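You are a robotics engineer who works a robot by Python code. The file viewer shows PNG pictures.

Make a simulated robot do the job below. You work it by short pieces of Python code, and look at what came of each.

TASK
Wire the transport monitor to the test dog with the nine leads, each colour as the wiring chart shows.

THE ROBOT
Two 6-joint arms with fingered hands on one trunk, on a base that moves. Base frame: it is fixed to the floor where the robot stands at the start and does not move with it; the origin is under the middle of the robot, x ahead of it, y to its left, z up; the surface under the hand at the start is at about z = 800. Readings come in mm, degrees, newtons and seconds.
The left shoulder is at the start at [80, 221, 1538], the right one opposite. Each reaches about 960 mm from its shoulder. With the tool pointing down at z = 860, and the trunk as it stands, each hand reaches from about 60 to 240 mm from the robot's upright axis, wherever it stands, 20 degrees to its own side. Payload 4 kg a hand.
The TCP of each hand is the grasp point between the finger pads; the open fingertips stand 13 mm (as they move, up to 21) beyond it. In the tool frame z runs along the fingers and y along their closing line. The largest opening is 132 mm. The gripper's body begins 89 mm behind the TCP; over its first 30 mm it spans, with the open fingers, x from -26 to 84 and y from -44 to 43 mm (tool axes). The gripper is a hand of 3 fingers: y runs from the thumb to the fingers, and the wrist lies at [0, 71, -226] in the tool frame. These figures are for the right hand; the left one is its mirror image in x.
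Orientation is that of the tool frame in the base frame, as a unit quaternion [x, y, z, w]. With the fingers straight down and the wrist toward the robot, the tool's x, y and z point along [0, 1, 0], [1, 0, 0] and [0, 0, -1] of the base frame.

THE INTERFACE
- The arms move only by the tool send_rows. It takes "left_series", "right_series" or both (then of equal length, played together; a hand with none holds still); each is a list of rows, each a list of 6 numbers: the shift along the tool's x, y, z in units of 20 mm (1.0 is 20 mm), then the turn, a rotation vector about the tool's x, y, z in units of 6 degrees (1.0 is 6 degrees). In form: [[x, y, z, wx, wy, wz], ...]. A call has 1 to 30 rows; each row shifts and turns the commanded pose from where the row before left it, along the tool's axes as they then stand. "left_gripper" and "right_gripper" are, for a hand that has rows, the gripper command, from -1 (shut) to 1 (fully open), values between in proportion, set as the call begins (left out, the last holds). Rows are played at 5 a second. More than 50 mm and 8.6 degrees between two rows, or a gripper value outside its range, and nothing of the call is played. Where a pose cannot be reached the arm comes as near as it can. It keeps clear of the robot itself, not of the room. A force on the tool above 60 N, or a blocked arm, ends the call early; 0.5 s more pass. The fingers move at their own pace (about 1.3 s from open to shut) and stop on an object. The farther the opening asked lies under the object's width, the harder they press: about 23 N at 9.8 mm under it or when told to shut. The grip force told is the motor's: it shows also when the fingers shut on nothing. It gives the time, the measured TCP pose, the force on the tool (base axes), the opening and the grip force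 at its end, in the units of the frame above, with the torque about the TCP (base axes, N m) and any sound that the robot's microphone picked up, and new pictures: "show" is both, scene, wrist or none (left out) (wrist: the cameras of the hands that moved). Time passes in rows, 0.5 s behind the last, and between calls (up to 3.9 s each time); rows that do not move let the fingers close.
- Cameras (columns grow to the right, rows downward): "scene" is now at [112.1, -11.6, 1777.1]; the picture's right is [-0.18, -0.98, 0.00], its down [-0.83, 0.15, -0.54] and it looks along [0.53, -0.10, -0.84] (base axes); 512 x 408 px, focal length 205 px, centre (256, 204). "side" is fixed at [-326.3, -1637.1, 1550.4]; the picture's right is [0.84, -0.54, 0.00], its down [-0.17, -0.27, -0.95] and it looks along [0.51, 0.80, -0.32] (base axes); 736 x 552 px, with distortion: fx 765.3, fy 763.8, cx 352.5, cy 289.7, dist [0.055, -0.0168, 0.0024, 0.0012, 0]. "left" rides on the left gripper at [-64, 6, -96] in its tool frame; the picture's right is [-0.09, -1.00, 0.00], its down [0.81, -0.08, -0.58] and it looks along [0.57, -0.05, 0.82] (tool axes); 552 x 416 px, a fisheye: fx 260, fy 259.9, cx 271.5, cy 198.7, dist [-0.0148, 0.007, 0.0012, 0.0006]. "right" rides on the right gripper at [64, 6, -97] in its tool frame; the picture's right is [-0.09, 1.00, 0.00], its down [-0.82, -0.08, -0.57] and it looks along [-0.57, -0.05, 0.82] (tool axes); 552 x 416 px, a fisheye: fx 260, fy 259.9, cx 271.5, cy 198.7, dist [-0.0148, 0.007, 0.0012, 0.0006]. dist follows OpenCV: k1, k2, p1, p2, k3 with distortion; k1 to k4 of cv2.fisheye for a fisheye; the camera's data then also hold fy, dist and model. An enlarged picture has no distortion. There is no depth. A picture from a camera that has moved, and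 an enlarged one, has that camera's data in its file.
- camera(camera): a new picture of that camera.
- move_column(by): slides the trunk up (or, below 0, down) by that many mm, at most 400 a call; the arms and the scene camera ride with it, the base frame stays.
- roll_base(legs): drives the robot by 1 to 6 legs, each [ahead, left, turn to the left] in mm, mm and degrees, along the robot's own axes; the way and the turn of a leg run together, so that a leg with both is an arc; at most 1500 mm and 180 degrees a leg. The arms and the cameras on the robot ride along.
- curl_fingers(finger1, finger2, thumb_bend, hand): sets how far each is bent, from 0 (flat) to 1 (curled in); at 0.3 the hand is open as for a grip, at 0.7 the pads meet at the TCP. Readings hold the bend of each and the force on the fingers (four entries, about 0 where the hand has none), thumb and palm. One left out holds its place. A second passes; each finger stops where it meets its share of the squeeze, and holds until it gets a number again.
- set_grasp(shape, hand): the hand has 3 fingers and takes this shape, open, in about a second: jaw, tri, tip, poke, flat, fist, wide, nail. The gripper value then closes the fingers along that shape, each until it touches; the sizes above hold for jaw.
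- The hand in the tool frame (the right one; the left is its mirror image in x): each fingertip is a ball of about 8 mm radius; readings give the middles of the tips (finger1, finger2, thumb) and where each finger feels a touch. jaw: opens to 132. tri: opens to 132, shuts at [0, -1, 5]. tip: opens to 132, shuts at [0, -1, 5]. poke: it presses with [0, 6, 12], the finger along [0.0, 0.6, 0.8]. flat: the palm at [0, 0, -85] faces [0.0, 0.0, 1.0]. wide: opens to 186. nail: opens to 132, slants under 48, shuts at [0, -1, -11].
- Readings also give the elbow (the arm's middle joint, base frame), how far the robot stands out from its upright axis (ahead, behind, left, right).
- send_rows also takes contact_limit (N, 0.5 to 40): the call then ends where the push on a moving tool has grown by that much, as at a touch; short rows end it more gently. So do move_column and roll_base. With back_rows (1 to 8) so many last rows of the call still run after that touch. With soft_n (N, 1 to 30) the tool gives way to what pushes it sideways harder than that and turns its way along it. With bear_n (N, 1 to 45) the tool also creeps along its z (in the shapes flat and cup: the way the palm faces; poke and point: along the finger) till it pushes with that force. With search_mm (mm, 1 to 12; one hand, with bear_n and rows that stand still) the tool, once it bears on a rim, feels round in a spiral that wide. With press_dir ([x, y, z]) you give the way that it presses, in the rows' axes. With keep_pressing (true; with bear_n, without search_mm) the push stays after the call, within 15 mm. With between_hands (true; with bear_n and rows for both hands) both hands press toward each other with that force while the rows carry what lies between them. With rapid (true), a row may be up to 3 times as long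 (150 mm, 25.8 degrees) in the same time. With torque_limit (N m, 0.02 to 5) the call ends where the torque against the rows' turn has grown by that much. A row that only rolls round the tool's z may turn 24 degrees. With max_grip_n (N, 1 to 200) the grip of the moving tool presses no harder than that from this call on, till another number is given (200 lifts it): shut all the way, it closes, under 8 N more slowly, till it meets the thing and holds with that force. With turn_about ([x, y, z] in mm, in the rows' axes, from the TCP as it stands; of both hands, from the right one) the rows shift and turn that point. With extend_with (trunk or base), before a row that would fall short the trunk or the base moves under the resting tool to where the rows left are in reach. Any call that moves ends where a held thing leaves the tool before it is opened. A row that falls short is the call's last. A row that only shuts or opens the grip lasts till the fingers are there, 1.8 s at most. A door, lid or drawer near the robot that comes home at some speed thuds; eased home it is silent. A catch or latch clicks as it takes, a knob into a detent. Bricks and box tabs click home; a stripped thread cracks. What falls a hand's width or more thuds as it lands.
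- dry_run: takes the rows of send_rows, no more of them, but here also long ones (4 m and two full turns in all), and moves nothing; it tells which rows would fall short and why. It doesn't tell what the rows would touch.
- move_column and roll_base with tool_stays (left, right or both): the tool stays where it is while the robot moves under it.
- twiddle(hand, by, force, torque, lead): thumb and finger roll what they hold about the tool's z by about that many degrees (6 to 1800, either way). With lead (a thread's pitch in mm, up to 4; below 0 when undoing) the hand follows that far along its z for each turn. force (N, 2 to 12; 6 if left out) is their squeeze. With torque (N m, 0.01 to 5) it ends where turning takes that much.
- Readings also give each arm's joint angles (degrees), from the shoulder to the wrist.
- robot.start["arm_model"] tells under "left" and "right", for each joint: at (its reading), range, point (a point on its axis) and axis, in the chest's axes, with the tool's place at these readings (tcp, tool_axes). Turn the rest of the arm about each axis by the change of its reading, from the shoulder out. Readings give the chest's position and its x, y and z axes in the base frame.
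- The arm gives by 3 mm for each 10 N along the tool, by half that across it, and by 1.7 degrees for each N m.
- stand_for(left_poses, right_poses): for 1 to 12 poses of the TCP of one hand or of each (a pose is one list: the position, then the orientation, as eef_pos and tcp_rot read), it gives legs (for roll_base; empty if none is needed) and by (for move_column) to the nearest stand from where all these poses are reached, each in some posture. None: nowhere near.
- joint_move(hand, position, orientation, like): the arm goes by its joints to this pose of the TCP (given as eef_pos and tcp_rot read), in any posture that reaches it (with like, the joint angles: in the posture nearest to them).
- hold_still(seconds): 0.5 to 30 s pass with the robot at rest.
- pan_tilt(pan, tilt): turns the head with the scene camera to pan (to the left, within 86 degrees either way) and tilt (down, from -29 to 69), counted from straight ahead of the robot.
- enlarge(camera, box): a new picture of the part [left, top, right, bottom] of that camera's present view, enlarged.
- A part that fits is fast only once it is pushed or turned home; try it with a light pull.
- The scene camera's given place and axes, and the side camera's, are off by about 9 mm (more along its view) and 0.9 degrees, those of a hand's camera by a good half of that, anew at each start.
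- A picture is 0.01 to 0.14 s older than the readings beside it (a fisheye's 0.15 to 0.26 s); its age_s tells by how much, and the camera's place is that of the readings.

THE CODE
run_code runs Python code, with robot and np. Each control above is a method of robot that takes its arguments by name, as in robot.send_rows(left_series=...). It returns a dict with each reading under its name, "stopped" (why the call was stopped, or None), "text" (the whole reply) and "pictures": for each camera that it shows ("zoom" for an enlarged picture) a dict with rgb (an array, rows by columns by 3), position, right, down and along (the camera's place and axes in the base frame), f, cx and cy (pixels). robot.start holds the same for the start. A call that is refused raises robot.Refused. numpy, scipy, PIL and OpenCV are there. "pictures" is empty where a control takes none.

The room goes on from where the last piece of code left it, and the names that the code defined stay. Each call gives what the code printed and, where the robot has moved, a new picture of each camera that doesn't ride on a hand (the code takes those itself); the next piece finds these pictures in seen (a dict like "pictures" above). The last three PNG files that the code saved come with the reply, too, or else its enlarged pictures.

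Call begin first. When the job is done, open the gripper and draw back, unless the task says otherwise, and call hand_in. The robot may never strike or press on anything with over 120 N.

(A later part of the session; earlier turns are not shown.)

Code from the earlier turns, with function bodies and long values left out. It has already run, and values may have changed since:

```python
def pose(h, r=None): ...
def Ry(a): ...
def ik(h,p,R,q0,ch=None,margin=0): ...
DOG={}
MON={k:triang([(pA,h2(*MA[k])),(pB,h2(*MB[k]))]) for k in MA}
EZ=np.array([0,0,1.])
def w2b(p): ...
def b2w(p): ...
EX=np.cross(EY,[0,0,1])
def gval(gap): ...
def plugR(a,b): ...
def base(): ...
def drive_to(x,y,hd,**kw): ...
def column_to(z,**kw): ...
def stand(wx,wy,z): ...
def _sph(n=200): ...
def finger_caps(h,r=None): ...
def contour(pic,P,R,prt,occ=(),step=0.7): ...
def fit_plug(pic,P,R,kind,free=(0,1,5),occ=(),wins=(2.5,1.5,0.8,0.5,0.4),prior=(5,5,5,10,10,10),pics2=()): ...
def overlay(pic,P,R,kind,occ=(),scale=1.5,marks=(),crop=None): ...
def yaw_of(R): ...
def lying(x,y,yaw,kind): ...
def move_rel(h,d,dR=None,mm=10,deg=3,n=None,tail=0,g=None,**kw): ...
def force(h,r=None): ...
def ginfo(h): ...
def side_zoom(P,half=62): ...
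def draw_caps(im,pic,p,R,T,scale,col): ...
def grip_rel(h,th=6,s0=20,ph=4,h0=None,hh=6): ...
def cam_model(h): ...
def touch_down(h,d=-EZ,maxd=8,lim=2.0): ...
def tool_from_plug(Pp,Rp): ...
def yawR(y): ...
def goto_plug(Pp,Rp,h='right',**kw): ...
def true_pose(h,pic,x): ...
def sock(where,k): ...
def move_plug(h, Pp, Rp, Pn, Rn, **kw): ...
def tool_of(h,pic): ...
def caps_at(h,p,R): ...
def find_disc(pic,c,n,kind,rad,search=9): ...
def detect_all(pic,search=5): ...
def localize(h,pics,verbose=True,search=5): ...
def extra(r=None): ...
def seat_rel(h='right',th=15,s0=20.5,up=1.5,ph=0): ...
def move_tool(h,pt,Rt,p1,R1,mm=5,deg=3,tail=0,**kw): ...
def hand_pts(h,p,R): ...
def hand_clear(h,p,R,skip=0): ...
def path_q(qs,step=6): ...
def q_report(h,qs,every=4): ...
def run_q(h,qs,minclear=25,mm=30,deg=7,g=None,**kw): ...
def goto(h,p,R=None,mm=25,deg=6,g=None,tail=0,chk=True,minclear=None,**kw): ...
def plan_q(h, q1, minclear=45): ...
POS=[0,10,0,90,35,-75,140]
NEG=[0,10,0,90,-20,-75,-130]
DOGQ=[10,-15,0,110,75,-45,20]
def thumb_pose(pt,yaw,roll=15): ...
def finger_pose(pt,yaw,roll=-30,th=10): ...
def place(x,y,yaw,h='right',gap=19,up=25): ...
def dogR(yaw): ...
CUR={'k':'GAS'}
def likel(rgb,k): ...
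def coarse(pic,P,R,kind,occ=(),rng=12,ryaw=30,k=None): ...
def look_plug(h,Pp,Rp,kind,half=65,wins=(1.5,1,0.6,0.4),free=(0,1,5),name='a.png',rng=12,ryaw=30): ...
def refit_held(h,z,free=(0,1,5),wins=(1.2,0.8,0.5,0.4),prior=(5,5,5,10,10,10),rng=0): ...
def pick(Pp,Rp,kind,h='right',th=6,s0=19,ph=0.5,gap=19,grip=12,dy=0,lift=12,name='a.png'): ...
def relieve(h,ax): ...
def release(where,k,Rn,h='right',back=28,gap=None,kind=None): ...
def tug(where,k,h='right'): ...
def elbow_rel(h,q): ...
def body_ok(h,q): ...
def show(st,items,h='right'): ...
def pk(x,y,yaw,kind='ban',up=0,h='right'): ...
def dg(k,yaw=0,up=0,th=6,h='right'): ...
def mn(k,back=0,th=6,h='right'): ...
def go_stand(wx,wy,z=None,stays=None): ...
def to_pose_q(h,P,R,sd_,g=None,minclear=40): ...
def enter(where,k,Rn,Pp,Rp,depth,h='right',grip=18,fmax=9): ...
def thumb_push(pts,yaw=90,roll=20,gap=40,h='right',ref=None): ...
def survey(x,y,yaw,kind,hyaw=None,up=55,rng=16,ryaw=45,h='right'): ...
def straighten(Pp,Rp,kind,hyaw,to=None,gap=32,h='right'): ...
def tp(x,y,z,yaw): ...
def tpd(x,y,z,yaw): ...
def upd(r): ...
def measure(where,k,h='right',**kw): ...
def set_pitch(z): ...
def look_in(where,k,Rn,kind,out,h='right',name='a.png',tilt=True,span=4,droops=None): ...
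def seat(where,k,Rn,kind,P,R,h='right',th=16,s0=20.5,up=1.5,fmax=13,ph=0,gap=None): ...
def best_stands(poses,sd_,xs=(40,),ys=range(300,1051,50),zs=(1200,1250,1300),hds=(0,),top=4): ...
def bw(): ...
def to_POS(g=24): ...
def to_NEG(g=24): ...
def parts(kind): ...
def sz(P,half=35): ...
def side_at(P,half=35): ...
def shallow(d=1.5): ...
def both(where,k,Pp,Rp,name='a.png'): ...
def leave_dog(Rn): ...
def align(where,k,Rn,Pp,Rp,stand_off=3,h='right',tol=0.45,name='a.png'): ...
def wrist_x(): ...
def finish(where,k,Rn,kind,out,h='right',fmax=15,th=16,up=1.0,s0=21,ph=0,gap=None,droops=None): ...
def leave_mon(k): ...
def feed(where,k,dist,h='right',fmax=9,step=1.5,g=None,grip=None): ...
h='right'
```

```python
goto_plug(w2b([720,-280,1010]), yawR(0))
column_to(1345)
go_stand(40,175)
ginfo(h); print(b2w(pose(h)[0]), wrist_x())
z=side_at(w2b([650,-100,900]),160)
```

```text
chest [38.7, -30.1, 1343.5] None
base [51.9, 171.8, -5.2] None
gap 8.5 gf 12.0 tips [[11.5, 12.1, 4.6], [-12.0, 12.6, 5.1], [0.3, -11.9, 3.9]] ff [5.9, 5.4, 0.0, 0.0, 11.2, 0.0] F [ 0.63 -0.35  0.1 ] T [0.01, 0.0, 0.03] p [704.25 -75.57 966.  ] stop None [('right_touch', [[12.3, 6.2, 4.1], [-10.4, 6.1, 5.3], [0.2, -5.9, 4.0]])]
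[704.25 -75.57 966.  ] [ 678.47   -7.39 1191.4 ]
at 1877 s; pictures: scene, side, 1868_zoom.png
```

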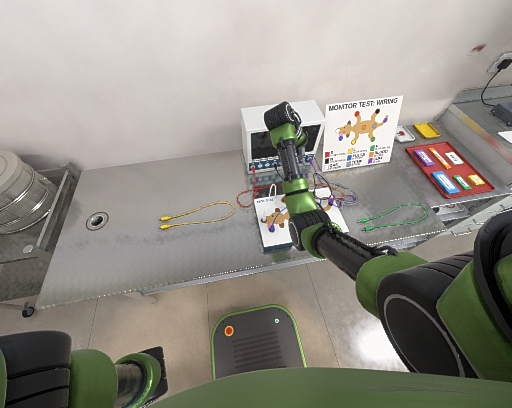

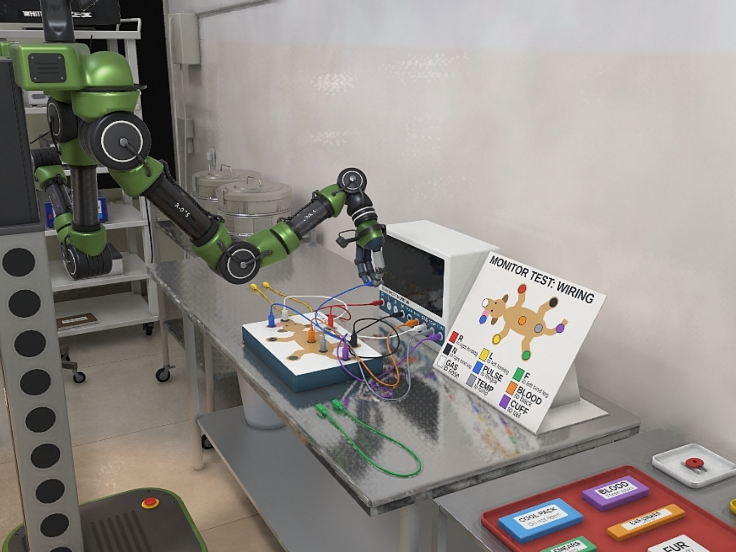

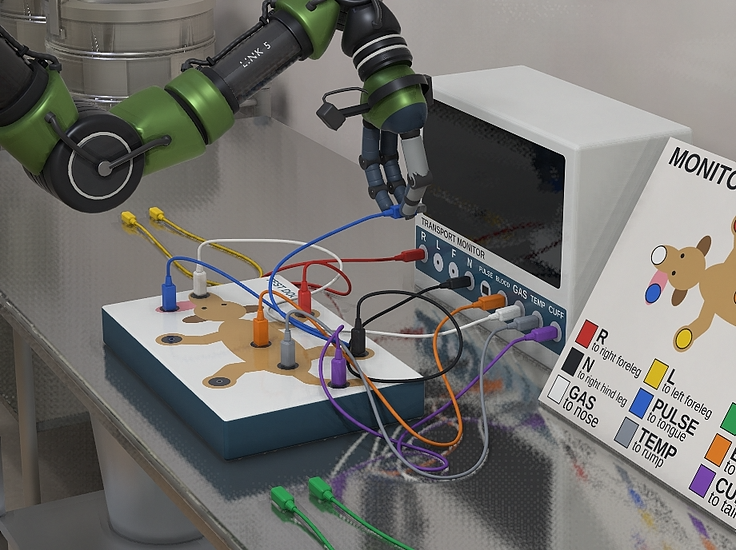

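```python
k='PULSE'; CUR['k']=k; L=13.6
column_to(1300,tool_stays='right')
Rn=plugR(EX,EZ); Rt_=Rn@Ry(-3.5)
shallow(1.2)
goto_plug(MON[k]-EX*20-Rt_[:,0]*L+EZ*35,Rt_)
ginfo(h)
goto_plug(MON[k]-EX*18-Rt_[:,0]*L,Rt_,tail=3,mm=5)
ginfo(h); print(wrist_x())
Pp,Rp,tip=measure('m',k,free=(0,1,3,5))
both('m',k,Pp,Rp)
```

```text
chest [56.7, 171.7, 1301.1] None
gap 9.6 gf 12.2 tips [[11.8, 11.4, 4.3], [-12.3, 11.2, 5.2], [-0.2, -12.6, 4.3]] ff [6.0, 5.9, 0.0, 0.1, 11.8, 0.1] F [-0.01  0.1   0.4 ] T [-0.02, 0.01, 0.03] p [758.04 -82.17 890.3 ] stop None [('right_touch', [[12.4, 5.4, 4.0], [-11.3, 5.7, 5.1], [0.1, -7.4, 3.6]])]
gap 9.6 gf 12.4 tips [[11.8, 11.4, 4.3], [-12.3, 11.2, 5.2], [-0.2, -12.6, 4.3]] ff [6.0, 5.9, 0.0, 0.1, 11.8, 0.0] F [ 0.14 -0.27 -0.11] T [0.04, 0.01, 0.01] p [761.29 -84.9  856.4 ] stop None [('right_touch', [[11.9, 6.3, 4.5], [-11.5, 5.7, 4.6], [0.7, -7.7, 3.8]])]
[ 719.77  -16.32 1079.31]
loc ['mPULSE', 'mPULSE*'] [-0.7  -0.64 -0.97] [-0.01  0.03 -0.01 -0.47 -0.49] sd [1.07 0.35 0.82] rms 0.56
held t [-15.36  -0.83  10.35] axis [-0.99 -0.02  0.1 ] moved [-0.1  -0.48  0.01] inl 0.78 98
socket - tip (work) [16.73  2.39  0.32] axis [1.   0.02 0.07] top [-0.07  0.02  1.  ] cam-eef [-0.27 -1.49 -0.07]
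at 1882 s; pictures: scene, side, a.png
```

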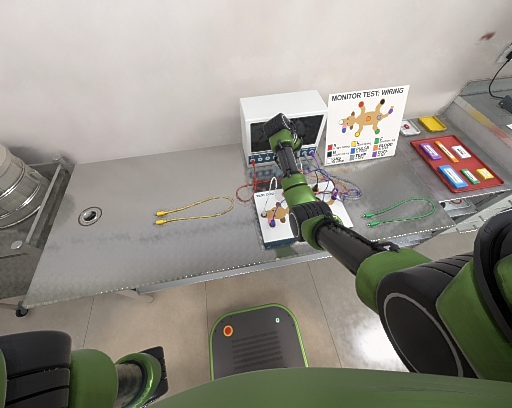

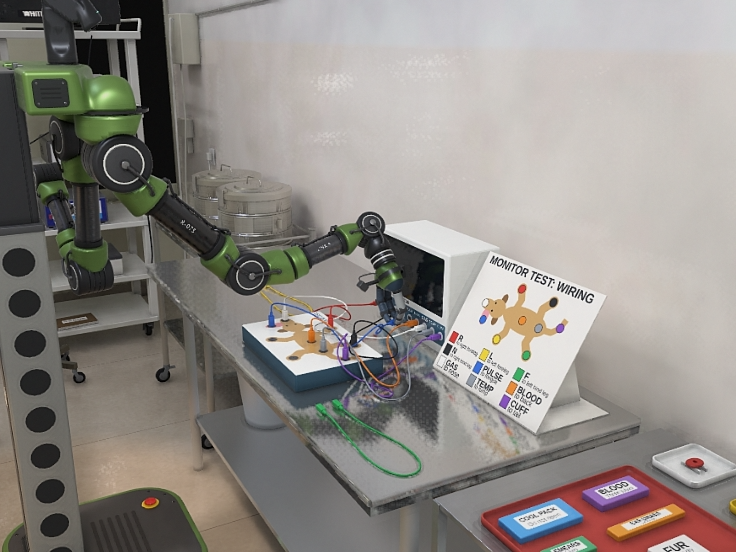

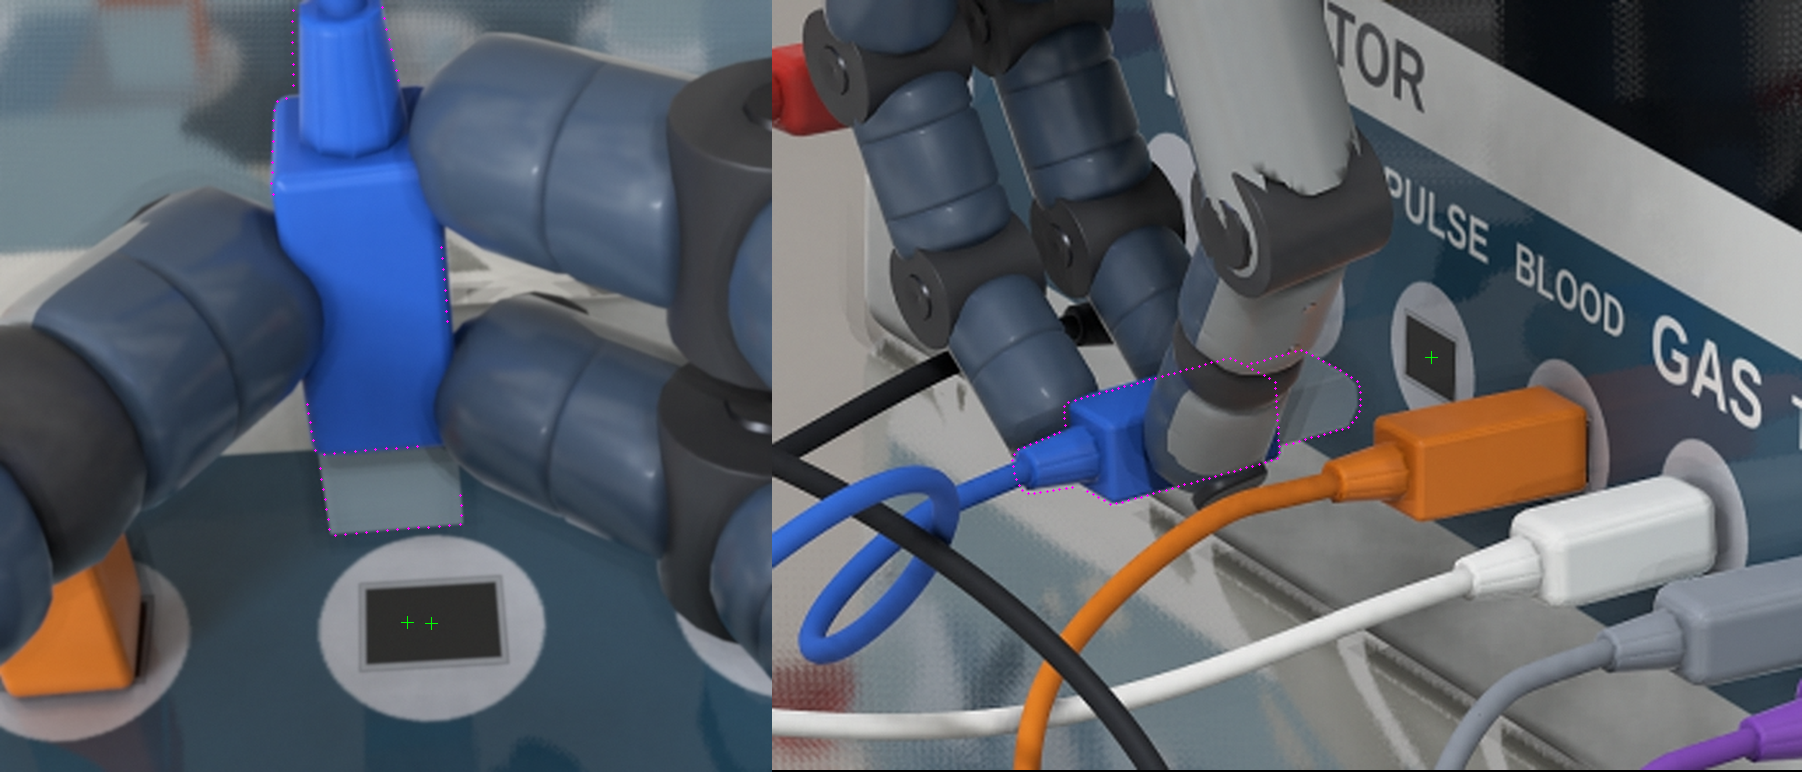

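```python
out=enter('m',k,Rt_,Pp,Rp,depth=7.5,grip=16,fmax=7)
print(out, wrist_x())
```

```text
loc ['mPULSE*'] [-0.12  0.37 -0.17] [0.01 0.   0.01 0.   0.  ] sd [0.94 0.33 0.81] rms 0.12
held t [-15.37  -0.83  10.35] axis [-0.99 -0.02  0.1 ] moved [-0.02  0.    0.  ] inl 0.79 97
socket - tip (work) [ 2.   -0.5   0.43] axis [ 1.   -0.    0.06] top [-0.06  0.    1.  ] cam-eef [ 0.39  0.26 -0.24]
loc ['mPULSE*'] [-0.45 -1.1  -0.49] [-0.02  0.02 -0.02  0.    0.  ] sd [0.96 0.34 0.84] rms 0.35
held t [-15.43  -0.81  10.35] axis [-0.99 -0.02  0.1 ] moved [-0.06  0.02  0.01] inl 0.81 97
socket - tip (work) [ 1.62 -0.22 -1.17] axis [ 1.   -0.    0.06] top [-0.06 -0.    1.  ] cam-eef [-0.87 -0.6   0.01]
loc ['mPULSE*'] [ 0.09 -0.34  0.12] [-0.01 -0.   -0.01  0.    0.  ] sd [0.94 0.33 0.8 ] rms 0.1
held t [-15.44  -0.9   10.35] axis [-0.99 -0.02  0.1 ] moved [-0.01 -0.09 -0.  ] inl 0.77 97
socket - tip (work) [1.28 0.26 0.44] axis [ 1.   -0.    0.06] top [-0.06 -0.    1.  ] cam-eef [-1.02 -0.38  0.18]
loc ['mPULSE*'] [-0.96  0.09 -1.21] [0.01 0.04 0.   0.   0.  ] sd [1.06 0.33 0.91] rms 0.42
held t [-15.44  -0.92  10.35] axis [-0.99 -0.02  0.1 ] moved [ 0.   -0.02 -0.  ] inl 0.74 97
socket - tip (work) [1.49 0.46 0.37] axis [1.   0.   0.06] top [-0.06  0.01  1.  ] cam-eef [-1.06 -0.42  0.01]
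loc ['mPULSE*'] [-0.41 -0.5  -0.47] [-0.01  0.02 -0.01  0.    0.  ] sd [0.96 0.33 0.83] rms 0.22
held t [-15.41  -0.78  10.35] axis [-0.99 -0.02  0.1 ] moved [0.03 0.14 0.  ] inl 0.79 96
socket - tip (work) [ 3.52 -0.86 -0.27] axis [1.   0.01 0.05] top [-0.05 -0.    1.  ] cam-eef [-0.39 -0.37  0.36]
feed (mm, axial N, side N) [(1.5, 0.5, 0.3), (3.0, -0.2, 0.7), (4.5, 0.2, 0.4), (6.0, -0.1, 0.8), (7.0, 1.4, 0.6)]
loc ['mL', 'mPULSE*'] [ 0.64  0.49 -0.74] [ 0.06 -0.   -0.06  0.13 -0.62] sd [0.49 0.33 0.46] rms 0.52
held t [-15.23  -0.67  10.34] axis [-0.99 -0.01  0.1 ] moved [ 0.18  0.11 -0.02] inl 0.77 94
socket - tip (work) [-3.32 -0.41  0.38] axis [1.   0.01 0.06] top [-0.06 -0.    1.  ] cam-eef [-0.21  0.13 -0.21]
feed (mm, axial N, side N) [(1.5, 1.8, 0.4), (3.0, 3.9, 1.1), (4.5, 2.6, 0.8), (6.0, 3.7, 0.6), (6.2, 3.6, 1.0)]
gap 8.9 gf 15.9 tips [[11.9, 11.8, 4.5], [-12.4, 11.4, 5.8], [0.1, -12.3, 3.7]] ff [7.6, 7.8, 0.0, 0.0, 15.6, 0.1] F [-3.64 -0.19 -0.94] T [0.0, 0.05, 0.01] p [786.56 -83.37 858.8 ] stop None [('right_touch', [[12.0, 6.2, 4.1], [-11.1, 6.1, 5.1], [0.1, -6.0, 4.2]])]
loc ['mL', 'mPULSE*'] [ 0.36 -0.45 -0.54] [ 0.05 -0.   -0.08  0.07 -0.58] sd [0.47 0.32 0.46] rms 0.47
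held t [-15.71  -0.76  10.39] axis [-1.   -0.01 -0.06] moved [-0.48 -0.08  0.05] inl 0.66 102
socket - tip (work) [-8.36 -0.44 -2.2 ] axis [0.98 0.01 0.22] top [-0.22 -0.01  0.98] cam-eef [-0.41 -0.22 -1.8 ]
(array([ 792.86, -153.83,  849.21]), array([[ 0.97,  0.08, -0.22],
       [-0.08,  1.  ,  0.01],
       [ 0.22,  0.01,  0.98]]), array([ 806.1 , -154.86,  852.14])) [ 749.05  -20.74 1084.16]
at 1899 s; pictures: scene, side, a.png
```

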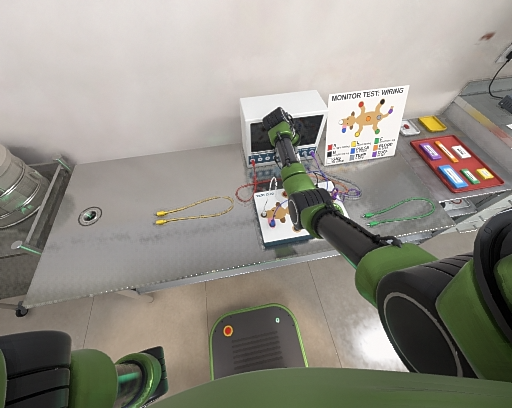

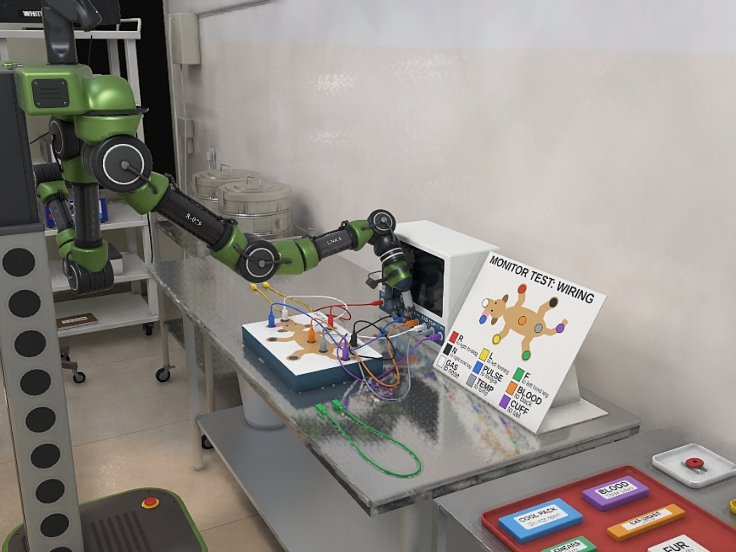

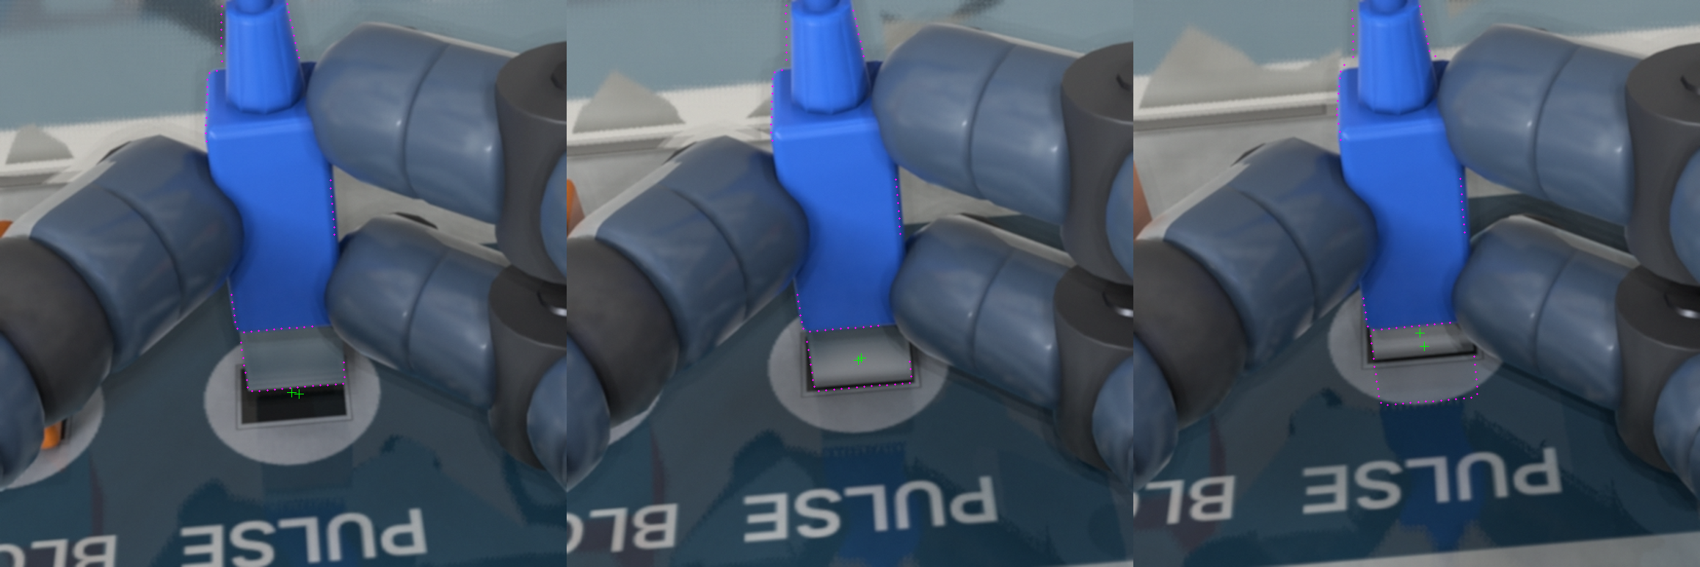

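```python
out=finish('m',k,Rn,'rect2',out=5.2,fmax=22,gap=16,up=1.7,droops=[-2,0,-4])
print(out, wrist_x())
```

```text
loc ['mL', 'mPULSE*'] [0.64 0.2  0.4 ] [ 0.05 -0.03 -0.05 -0.01 -0.58] sd [0.52 0.37 0.56] rms 0.45
[(-2, 0.8, 6.5), (0, 0.81, 7.0), (-4, 0.65, 6.1)]
stands off 6.49 side 0.25 roll 0 droop -2 yaw 0.2 inl 0.8
loc ['mL'] [ 0.72 -0.63  0.28] [-0.01 -0.02 -0.02  0.08 -0.08] sd [0.96 0.73 0.79] rms 0.29
gap 17.0 gf 0.2 tips [[11.4, 16.6, 4.8], [-11.8, 16.3, 5.1], [0.0, -17.0, 4.0]] ff [0.0, 0.8, 0.0, 0.0, 1.3, 0.0] F [-0.46  0.41  1.  ] T [0.0, -0.04, -0.02] p [777.58 -84.06 855.1 ] stop None [('right_touch', [None, [-9.9, 31.3, 0.7], [-2.2, -29.8, -0.3]])]
gap 8.0 gf 14.6 tips [[11.9, 10.2, 4.7], [-11.7, 12.5, 5.0], [0.0, -12.0, 2.9]] ff [6.0, 7.1, 0.0, 0.0, 13.1, 0.0] F [-0.1   0.28  0.43] T [0.0, -0.03, 0.04] p [777.83 -83.44 853.7 ] stop None [('right_touch', [[8.3, 5.1, 4.8], [-12.2, 6.5, 5.1], [0.1, -5.1, 2.9]])]
NOTE ['heard: snap']
feed (mm, axial N, side N) [(1.5, 2.6, 0.2), (3.0, 7.1, 0.6), (4.5, 9.3, 1.4), (6.0, 11.6, 1.2), (7.5, 11.7, 1.1), (9.0, 10.0, 1.9), 'snap', (10.5, 10.9, 1.5), (12.0, 12.2, 2.1), (13.5, 16.6, 2.4)]
gap 8.4 gf 19.8 tips [[11.9, 10.2, 4.7], [-12.6, 12.1, 4.7], [-0.4, -11.6, 2.7]] ff [13.1, 11.1, 0.1, 0.0, 21.0, 0.0] F [-16.63   0.44   2.36] T [0.02, 0.07, 0.07] p [786.08 -83.62 855.6 ] stop None [('right_touch', [[8.3, 5.5, 5.3], [-11.2, 6.4, 4.8], [0.1, -5.5, 3.7]])]
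loc ['mL', 'mPULSE*'] [ 0.36 -1.04 -0.05] [ 0.03 -0.01 -0.07  0.05 -0.49] sd [0.54 0.37 0.51] rms 0.45
[(0, 0.78, -0.0)]
stands off -0.01 side 0.29 roll 1 droop 0 yaw 0.5 inl 0.78
sounds [(1918.3, ['heard: snap'])]
-0.010286795666647015 [ 714.15  -12.71 1101.26]
at 1928 s; pictures: scene, side, a.png
```

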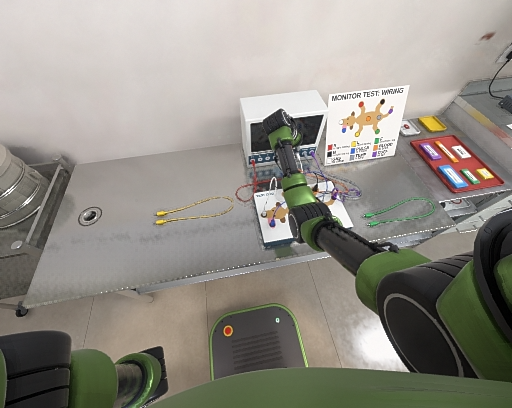

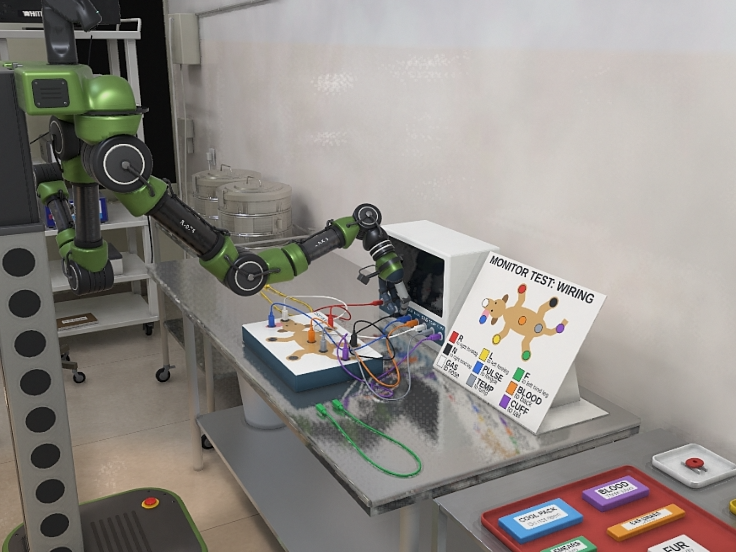

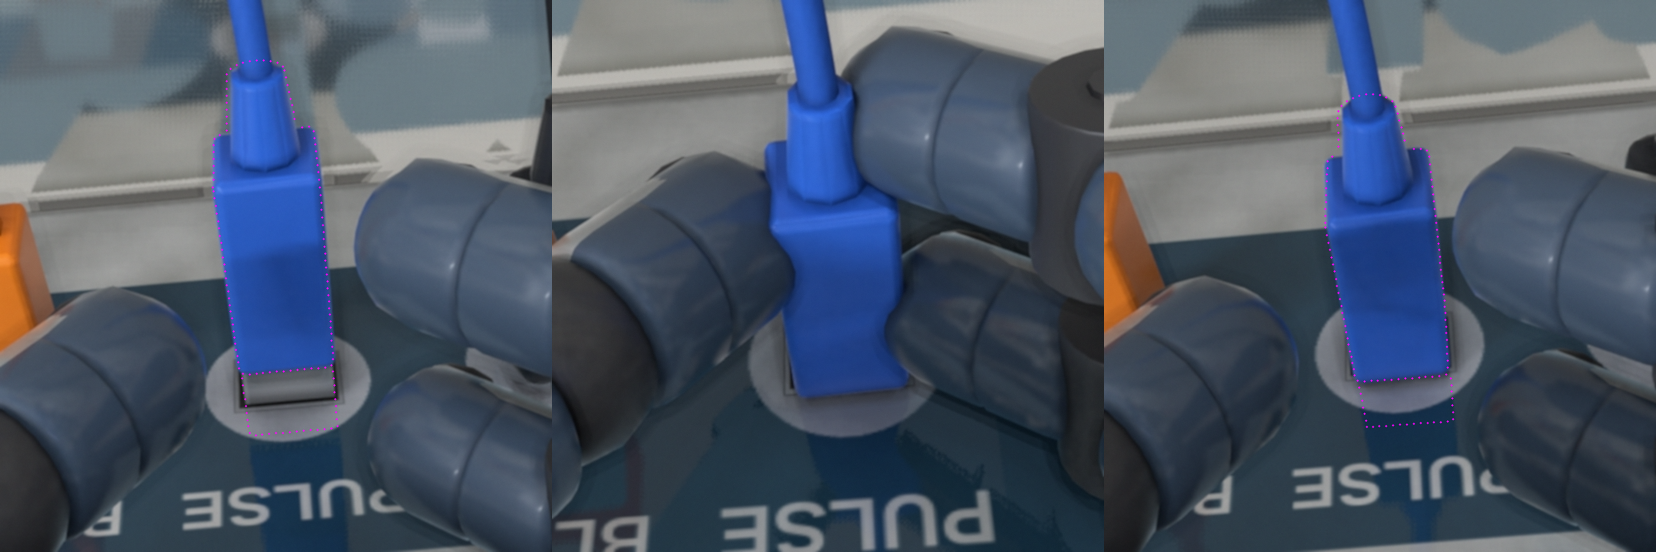

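```python
leave_mon(k)
column_to(1340)
z=side_at(w2b([620,-80,870]),180)
for st in [(-150,250,1300),(-150,300,1300),(-150,350,1300),(-150,400,1300),(-100,350,1300),(-150,350,1250),(-150,350,1350)]:
    show(st,[('L yaw%d'%y,dg('L',y),DOGQ) for y in (-10,10,30)])
```

```text
chest [56.9, 170.8, 1339.6] None
stand (-150, 250, 1300)
    L yaw-10 [ 20. -14. 103.  84. -50.   8.] err 0.1 margin 40 arm 138 body 17
    L yaw10 [ 31.  -5.  95.  85. -81.   5.] err 0.1 margin 34 arm 117 body 70
    L yaw30 [  36.    7.   81.   85. -105.    1.] err 0.2 margin 10 arm 79 body 135
stand (-150, 300, 1300)
    L yaw-10 [ 29. -11. 101.  84. -58.   7.] err 0.0 margin 46 arm 138 body 38
    L yaw10 [ 38.  -1.  91.  85. -88.   4.] err 0.0 margin 27 arm 117 body 92
    L yaw30 [  41.   12.   75.   84. -110.   -1.] err 0.0 margin 5 arm 79 body 155
stand (-150, 350, 1300)
    L yaw-10 [ 36.  -6.  97.  85. -66.   6.] err 0.0 margin 49 arm 138 body 62
    L yaw10 [ 43.   4.  85.  85. -93.   3.] err 0.0 margin 22 arm 117 body 114
    L yaw30 [  45.   18.   66.   82. -114.   -4.] err 0.0 margin 1 arm 79 body 175
stand (-150, 400, 1300)
    L yaw-10 [ 42.  -2.  92.  85. -72.   6.] err 0.0 margin 43 arm 138 body 86
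    L yaw10 [ 48.  10.  78.  85. -98.   1.] err 0.1 margin 17 arm 117 body 135
    L yaw30 [  49.   24.   58.   81. -115.   -8.] err 8.6 margin 0 arm 81 body 189
stand (-100, 350, 1300)
    L yaw-10 [ 42. -12. 102.  85. -71.   6.] err 0.1 margin 44 arm 138 body 33
    L yaw10 [ 49.  -1.  91.  85. -98.   3.] err 0.0 margin 17 arm 117 body 86
    L yaw30 [  49.   10.   78.   84. -115.   -1.] err 13.1 margin 0 arm 82 body 134
stand (-150, 350, 1250)
    L yaw-10 [ 36.  -7. 105.  81. -67.  16.] err 0.0 margin 42 arm 138 body 61
    L yaw10 [ 43.   4.  94.  86. -94.  12.] err 0.0 margin 21 arm 117 body 112
    L yaw30 [  45.   17.   76.   86. -115.    6.] err 0.0 margin 0 arm 79 body 170
stand (-150, 350, 1350)
    L yaw-10 [ 36.  -5.  87.  88. -65.  -3.] err 0.0 margin 50 arm 138 body 69
    L yaw10 [ 43.   6.  75.  85. -92.  -6.] err 0.0 margin 23 arm 117 body 121
    L yaw30 [  45.   21.   53.   78. -112.  -15.] err 0.1 margin 3 arm 79 body 187
at 1932 s; pictures: scene, side, 1944_zoom.png
```

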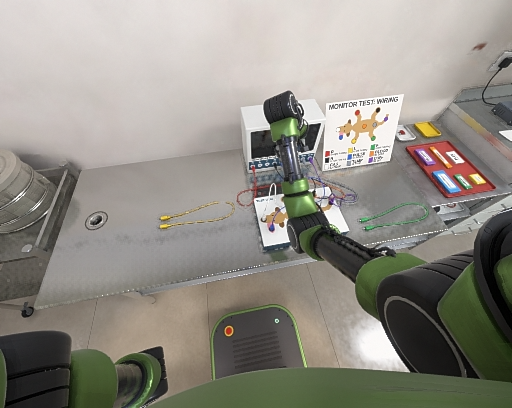

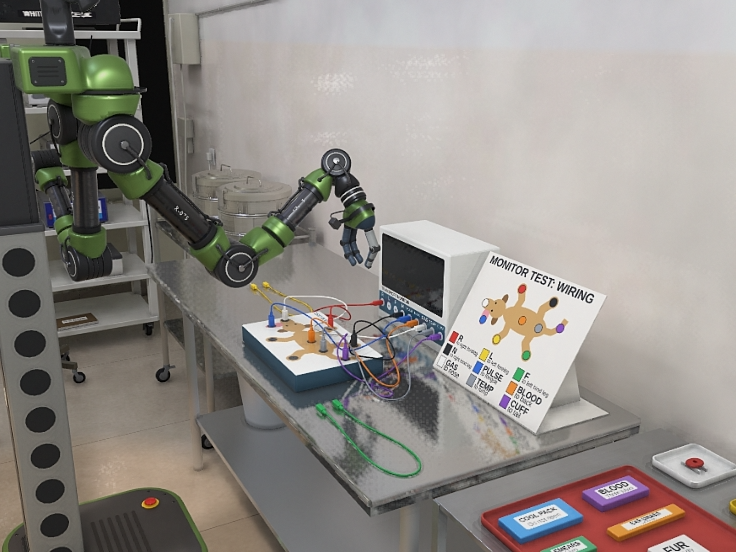

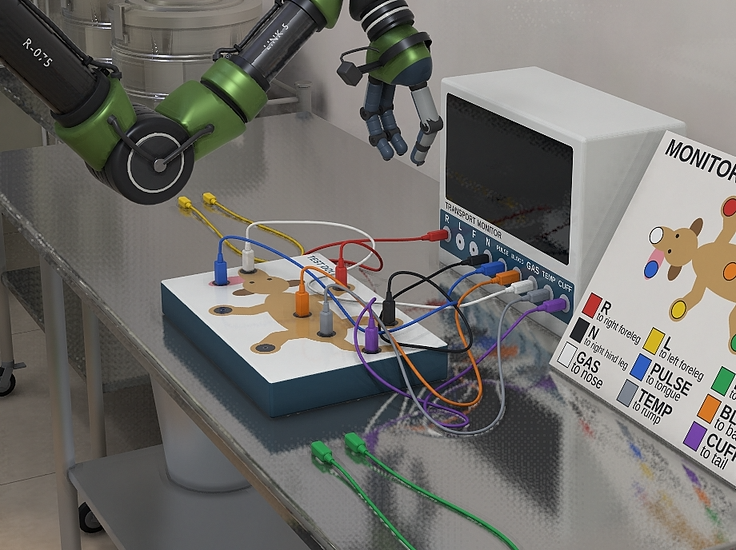

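```python
k='L'; CUR['k']=k; L=14.3
go_stand(-10,230)
to_POS()
print(b2w(pose(h)[0]))
show((-20,900,1320),[('pick',pk(590,485,90),POS),('up',pk(590,485,90,up=55),POS),('lift',tp(560,485,890,100),POS)])
```

```text
base [11.9, 226.7, -5.0] None
plan clear 66
q [  31.9   23.5    0.   114.9   24.6 -104.1  163.5] min clear 66
[ 515.82 -203.1  1013.7 ]
stand (-20, 900, 1320)
    pick [ 27.  23.  82.  22. -72. 154.] err 0.2 margin 18 arm 154 body 225
    up [ 27.  25.  89.  21. -79. 158.] err 0.0 margin 14 arm 167 body 235
    lift [ 25.  21.  99.  19. -87. 148.] err 0.0 margin 24 arm 166 body 221
at 1950 s; pictures: scene, side
```

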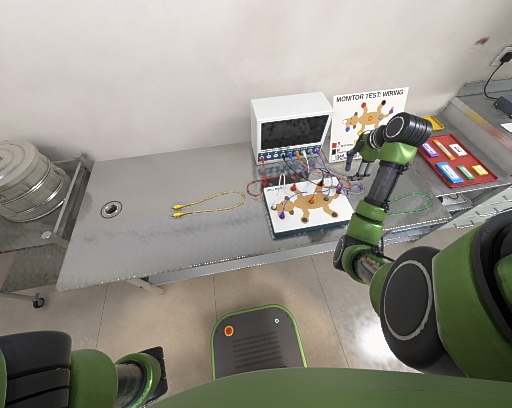

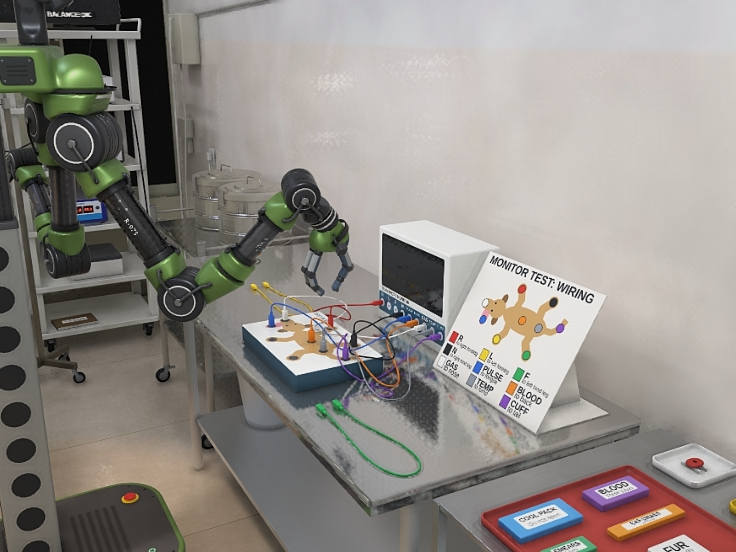

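```python
go_stand(-20,900)
column_to(1320)
P,R=pk(590,485,90,up=100); goto(h,P,R,g=gval(24))
Pp,Rp=survey(590,485,90,'ban')
```

```text
base [58.4, 897.2, -5.0] None
chest [62.9, 895.2, 1321.7] None
plug [588.86 481.12 806.  ] yaw 90.4 score 0.81 inl 0.89 169 cam-eef [ 0.63  0.33 -1.11]
at 1958 s; pictures: scene, side, a.png
```

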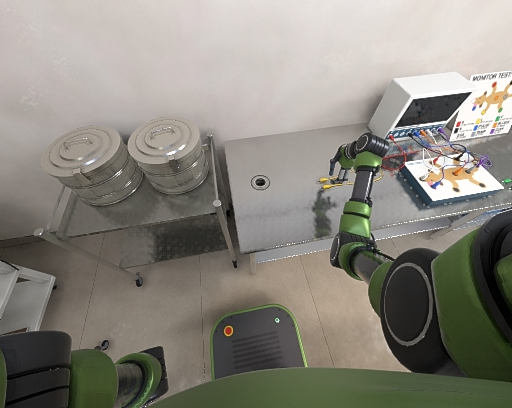

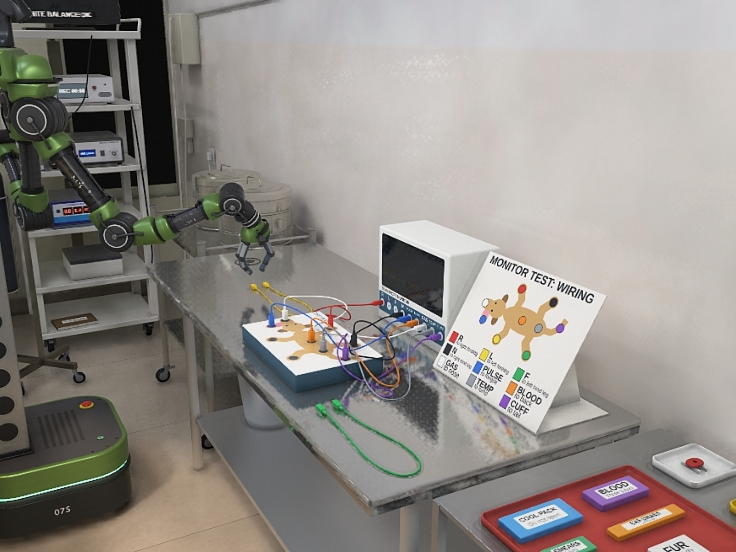

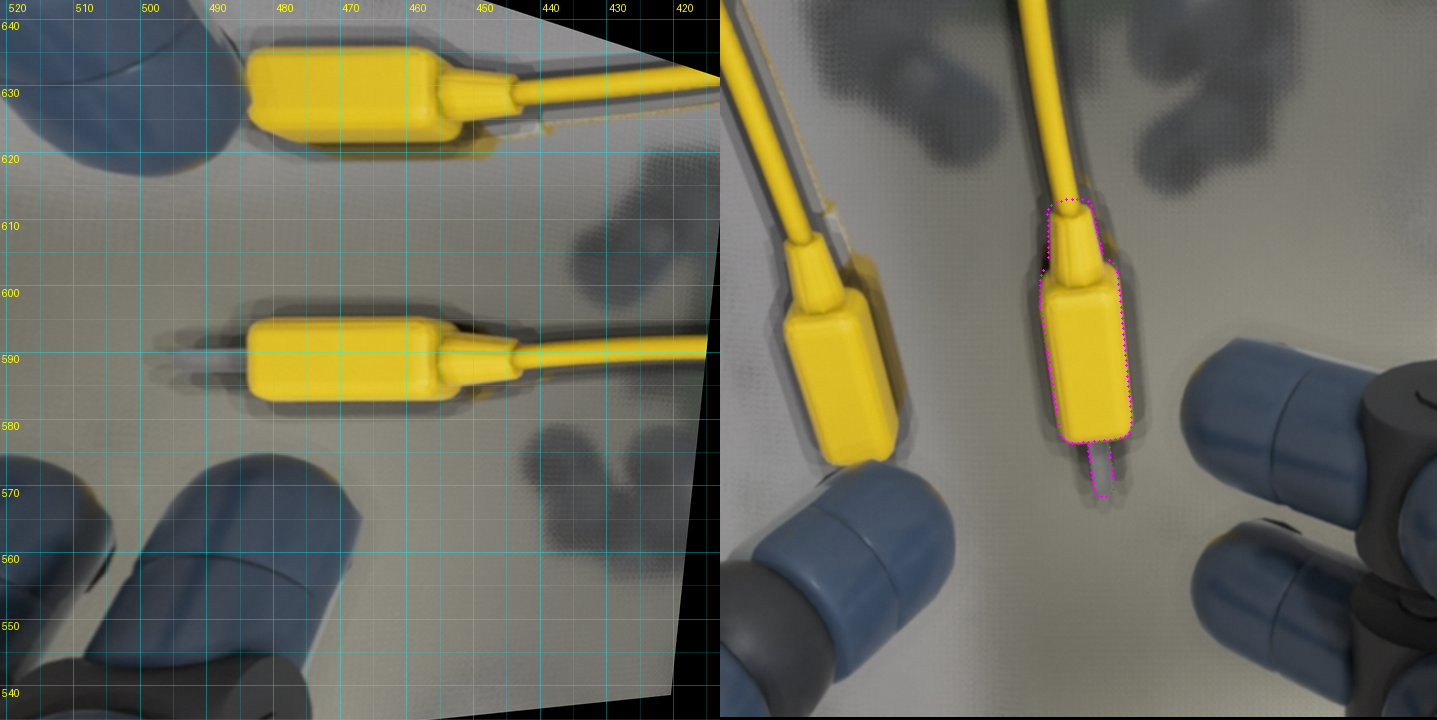

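```python
r=pick(Pp,Rp,'ban',s0=17.5)
```

```text
plug [589.31 482.98 806.  ] yaw 90.5 score 0.78 inl 0.98 165 cam-eef [ 0.46 -0.44  0.2 ]
gap 18.5 gf 0.0 tips [[11.8, 18.8, 5.5], [-12.0, 17.2, 5.5], [-0.7, -19.7, 4.4]] ff [1.4, 0.0, 0.0, 0.0, 0.0, 0.1] F [-0.31  0.15  1.31] T [0.01, 0.01, 0.01] p [589.48 465.85 815.2 ] stop None [('right_touch', [[15.8, 18.0, 15.1], None, None])]
gap 9.1 gf 12.0 tips [[11.9, 11.6, 4.5], [-12.7, 11.6, 4.4], [-0.1, -12.0, 3.3]] ff [6.2, 5.3, 0.0, 0.1, 10.9, 0.1] F [-0.34  0.05  1.39] T [-0.04, 0.03, -0.01] p [589.57 465.96 814.9 ] stop None [('right_touch', [[11.3, 6.6, 6.3], [-10.2, 5.4, 5.0], [-0.2, -6.6, 4.1]])]
held t [-17.24  -0.34  11.66] axis [-0.99 -0.01  0.1 ] moved [-0.41 -0.6   0.04] inl 0.76 97
gap 9.1 gf 11.8 tips [[11.9, 11.6, 4.5], [-12.7, 11.6, 4.4], [-0.1, -12.0, 3.3]] ff [5.5, 5.3, 0.0, 0.0, 10.8, 0.1] F [-0.23  0.2   0.  ] T [0.0, 0.03, 0.02] p [590.35 466.22 827.1 ] stop None [('right_touch', [[10.9, 5.8, 5.4], [-11.0, 6.4, 4.8], [0.5, -5.8, 3.6]])]
held t [-17.26  -0.34  11.66] axis [-0.99 -0.01  0.1 ] moved [-0.02 -0.    0.  ] inl 0.75 95
at 1969 s; pictures: scene, side, a.png
```

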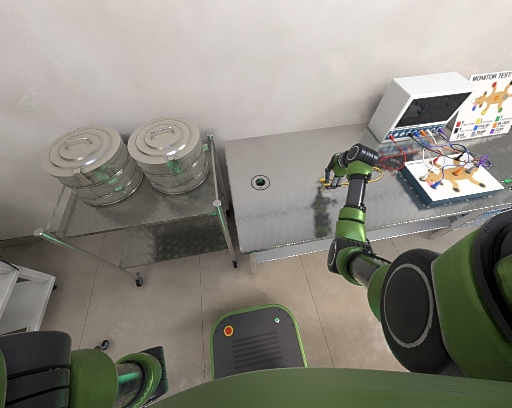

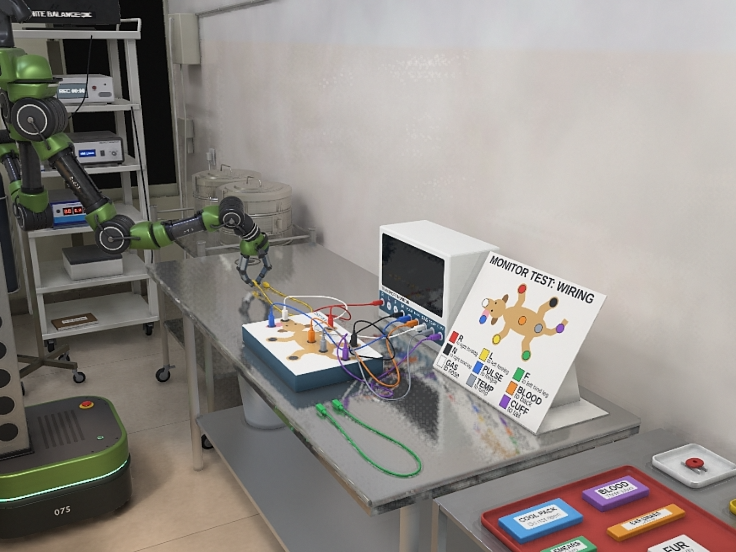

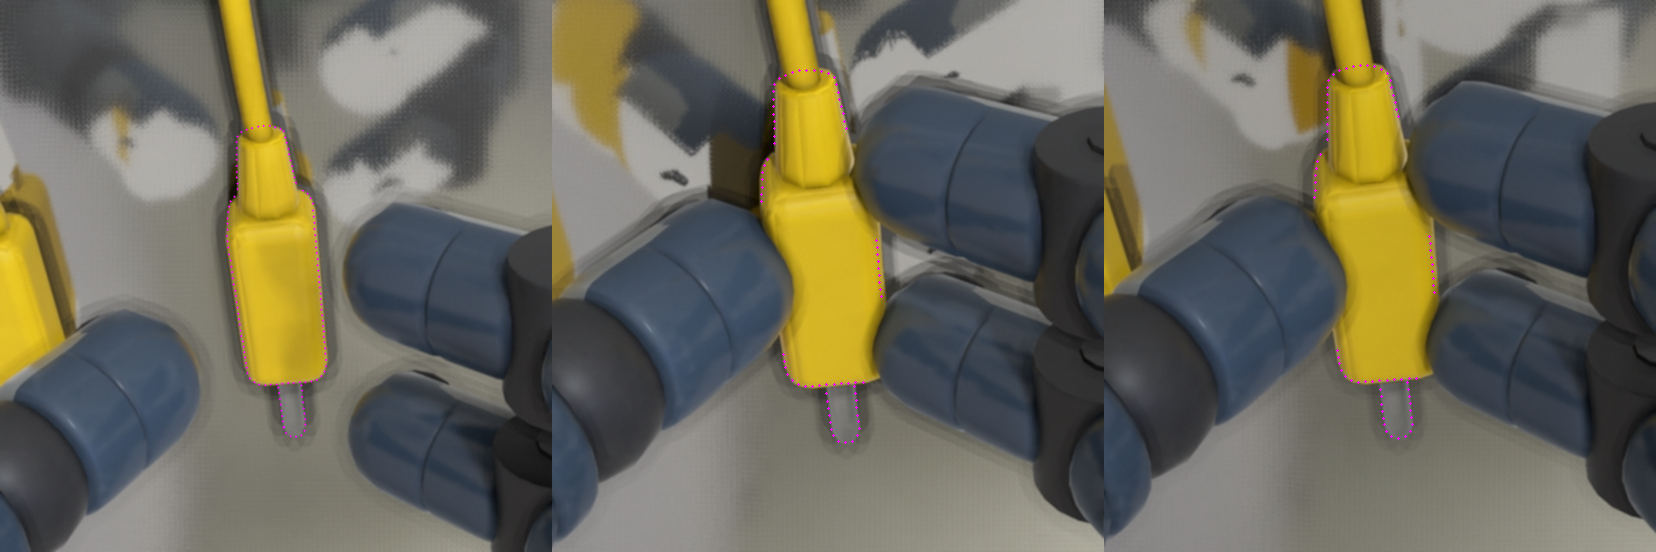

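```python
goto_plug(w2b([570,485,890]), yawR(100))
b=bw(); print(b)
q1,e=ik(h,*tpd(b[0]+540,b[1]-415,980,-8),DOGQ); print(q1,e)
run_q(h,[q1],mm=20,deg=6)
ginfo(h)
go_stand(-50,560)
ginfo(h)
```

```text
[-20.59 898.86   0.  ]
[ 45.85  -8.97   0.   118.22  80.8  -80.05  23.87] 0.0004038841471784876
q [ 45.9  -8.4   0.  117.8  81.  -80.5  24.3] min clear 60
gap 8.2 gf 11.6 tips [[11.9, 11.6, 4.5], [-11.9, 10.5, 5.6], [0.2, -13.7, 3.9]] ff [5.7, 5.5, 0.0, 0.0, 11.2, 0.1] F [ 0.25 -0.58 -0.2 ] T [0.0, -0.03, -0.01] p [515.92 486.07 996.2 ] stop None [('right_touch', [[11.5, 6.1, 5.8], [-11.3, 6.1, 5.4], [0.0, -7.1, 4.3]])]
base [0.5, 558.3, -4.7] None
gap 8.2 gf 11.9 tips [[11.9, 11.6, 4.5], [-11.9, 10.5, 5.6], [0.2, -13.7, 3.9]] ff [5.5, 5.7, 0.0, 0.0, 11.3, 0.0] F [0.86 0.48 0.2 ] T [-0.02, 0.02, -0.04] p [487.35 150.76 997.3 ] stop None [('right_touch', [[10.8, 7.0, 5.0], [-10.9, 6.2, 4.7], [0.2, -7.1, 4.6]])]
at 1980 s; pictures: scene, side
```

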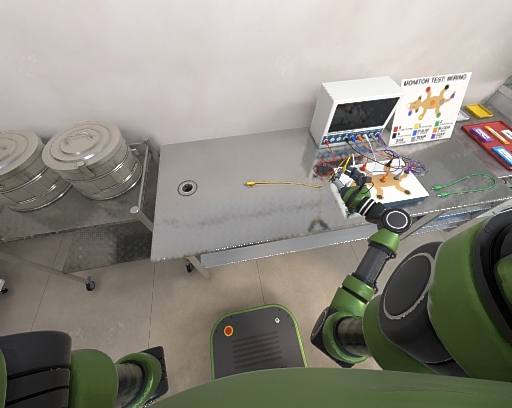

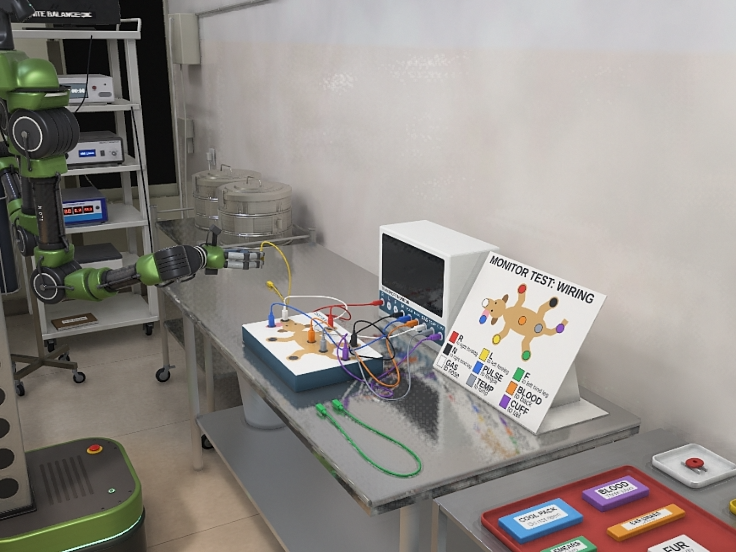

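```python
go_stand(-85,385)
ginfo(h)
go_stand(-150,350,stays='right')
column_to(1300,tool_stays='right')
Rn=dogR(0)
shallow(1.3)
goto_plug(DOG[k]+EZ*(L+70),Rn)
ginfo(h)
z=side_at(DOG[k]+EZ*50,120)
```

```text
base [-46.8, 392.5, -4.7] None
gap 8.2 gf 11.8 tips [[11.9, 11.6, 4.5], [-11.9, 10.5, 5.6], [0.2, -13.7, 3.9]] ff [5.6, 5.6, 0.0, 0.0, 11.4, 0.0] F [-0.37 -0.33 -0.3 ] T [-0.06, -0.04, 0.04] p [452.12 -23.6  995.5 ] stop None [('right_touch', [[11.0, 6.4, 5.4], [-11.2, 5.6, 4.4], [0.4, -7.0, 4.4]])]
base [-119.9, 365.0, -4.5] None
chest [-117.9, 363.0, 1301.9] None
gap 8.2 gf 11.8 tips [[11.9, 11.6, 4.5], [-11.9, 10.5, 5.6], [0.2, -13.7, 3.9]] ff [5.6, 5.6, 0.0, 0.1, 11.3, 0.1] F [ 1.04 -0.41 -0.2 ] T [0.03, -0.01, -0.01] p [436.12 -42.58 947.2 ] stop None [('right_touch', [[10.6, 5.4, 4.9], [-11.0, 6.5, 5.5], [0.2, -7.0, 4.0]])]
at 1987 s; pictures: scene, side, 1979_zoom.png
```

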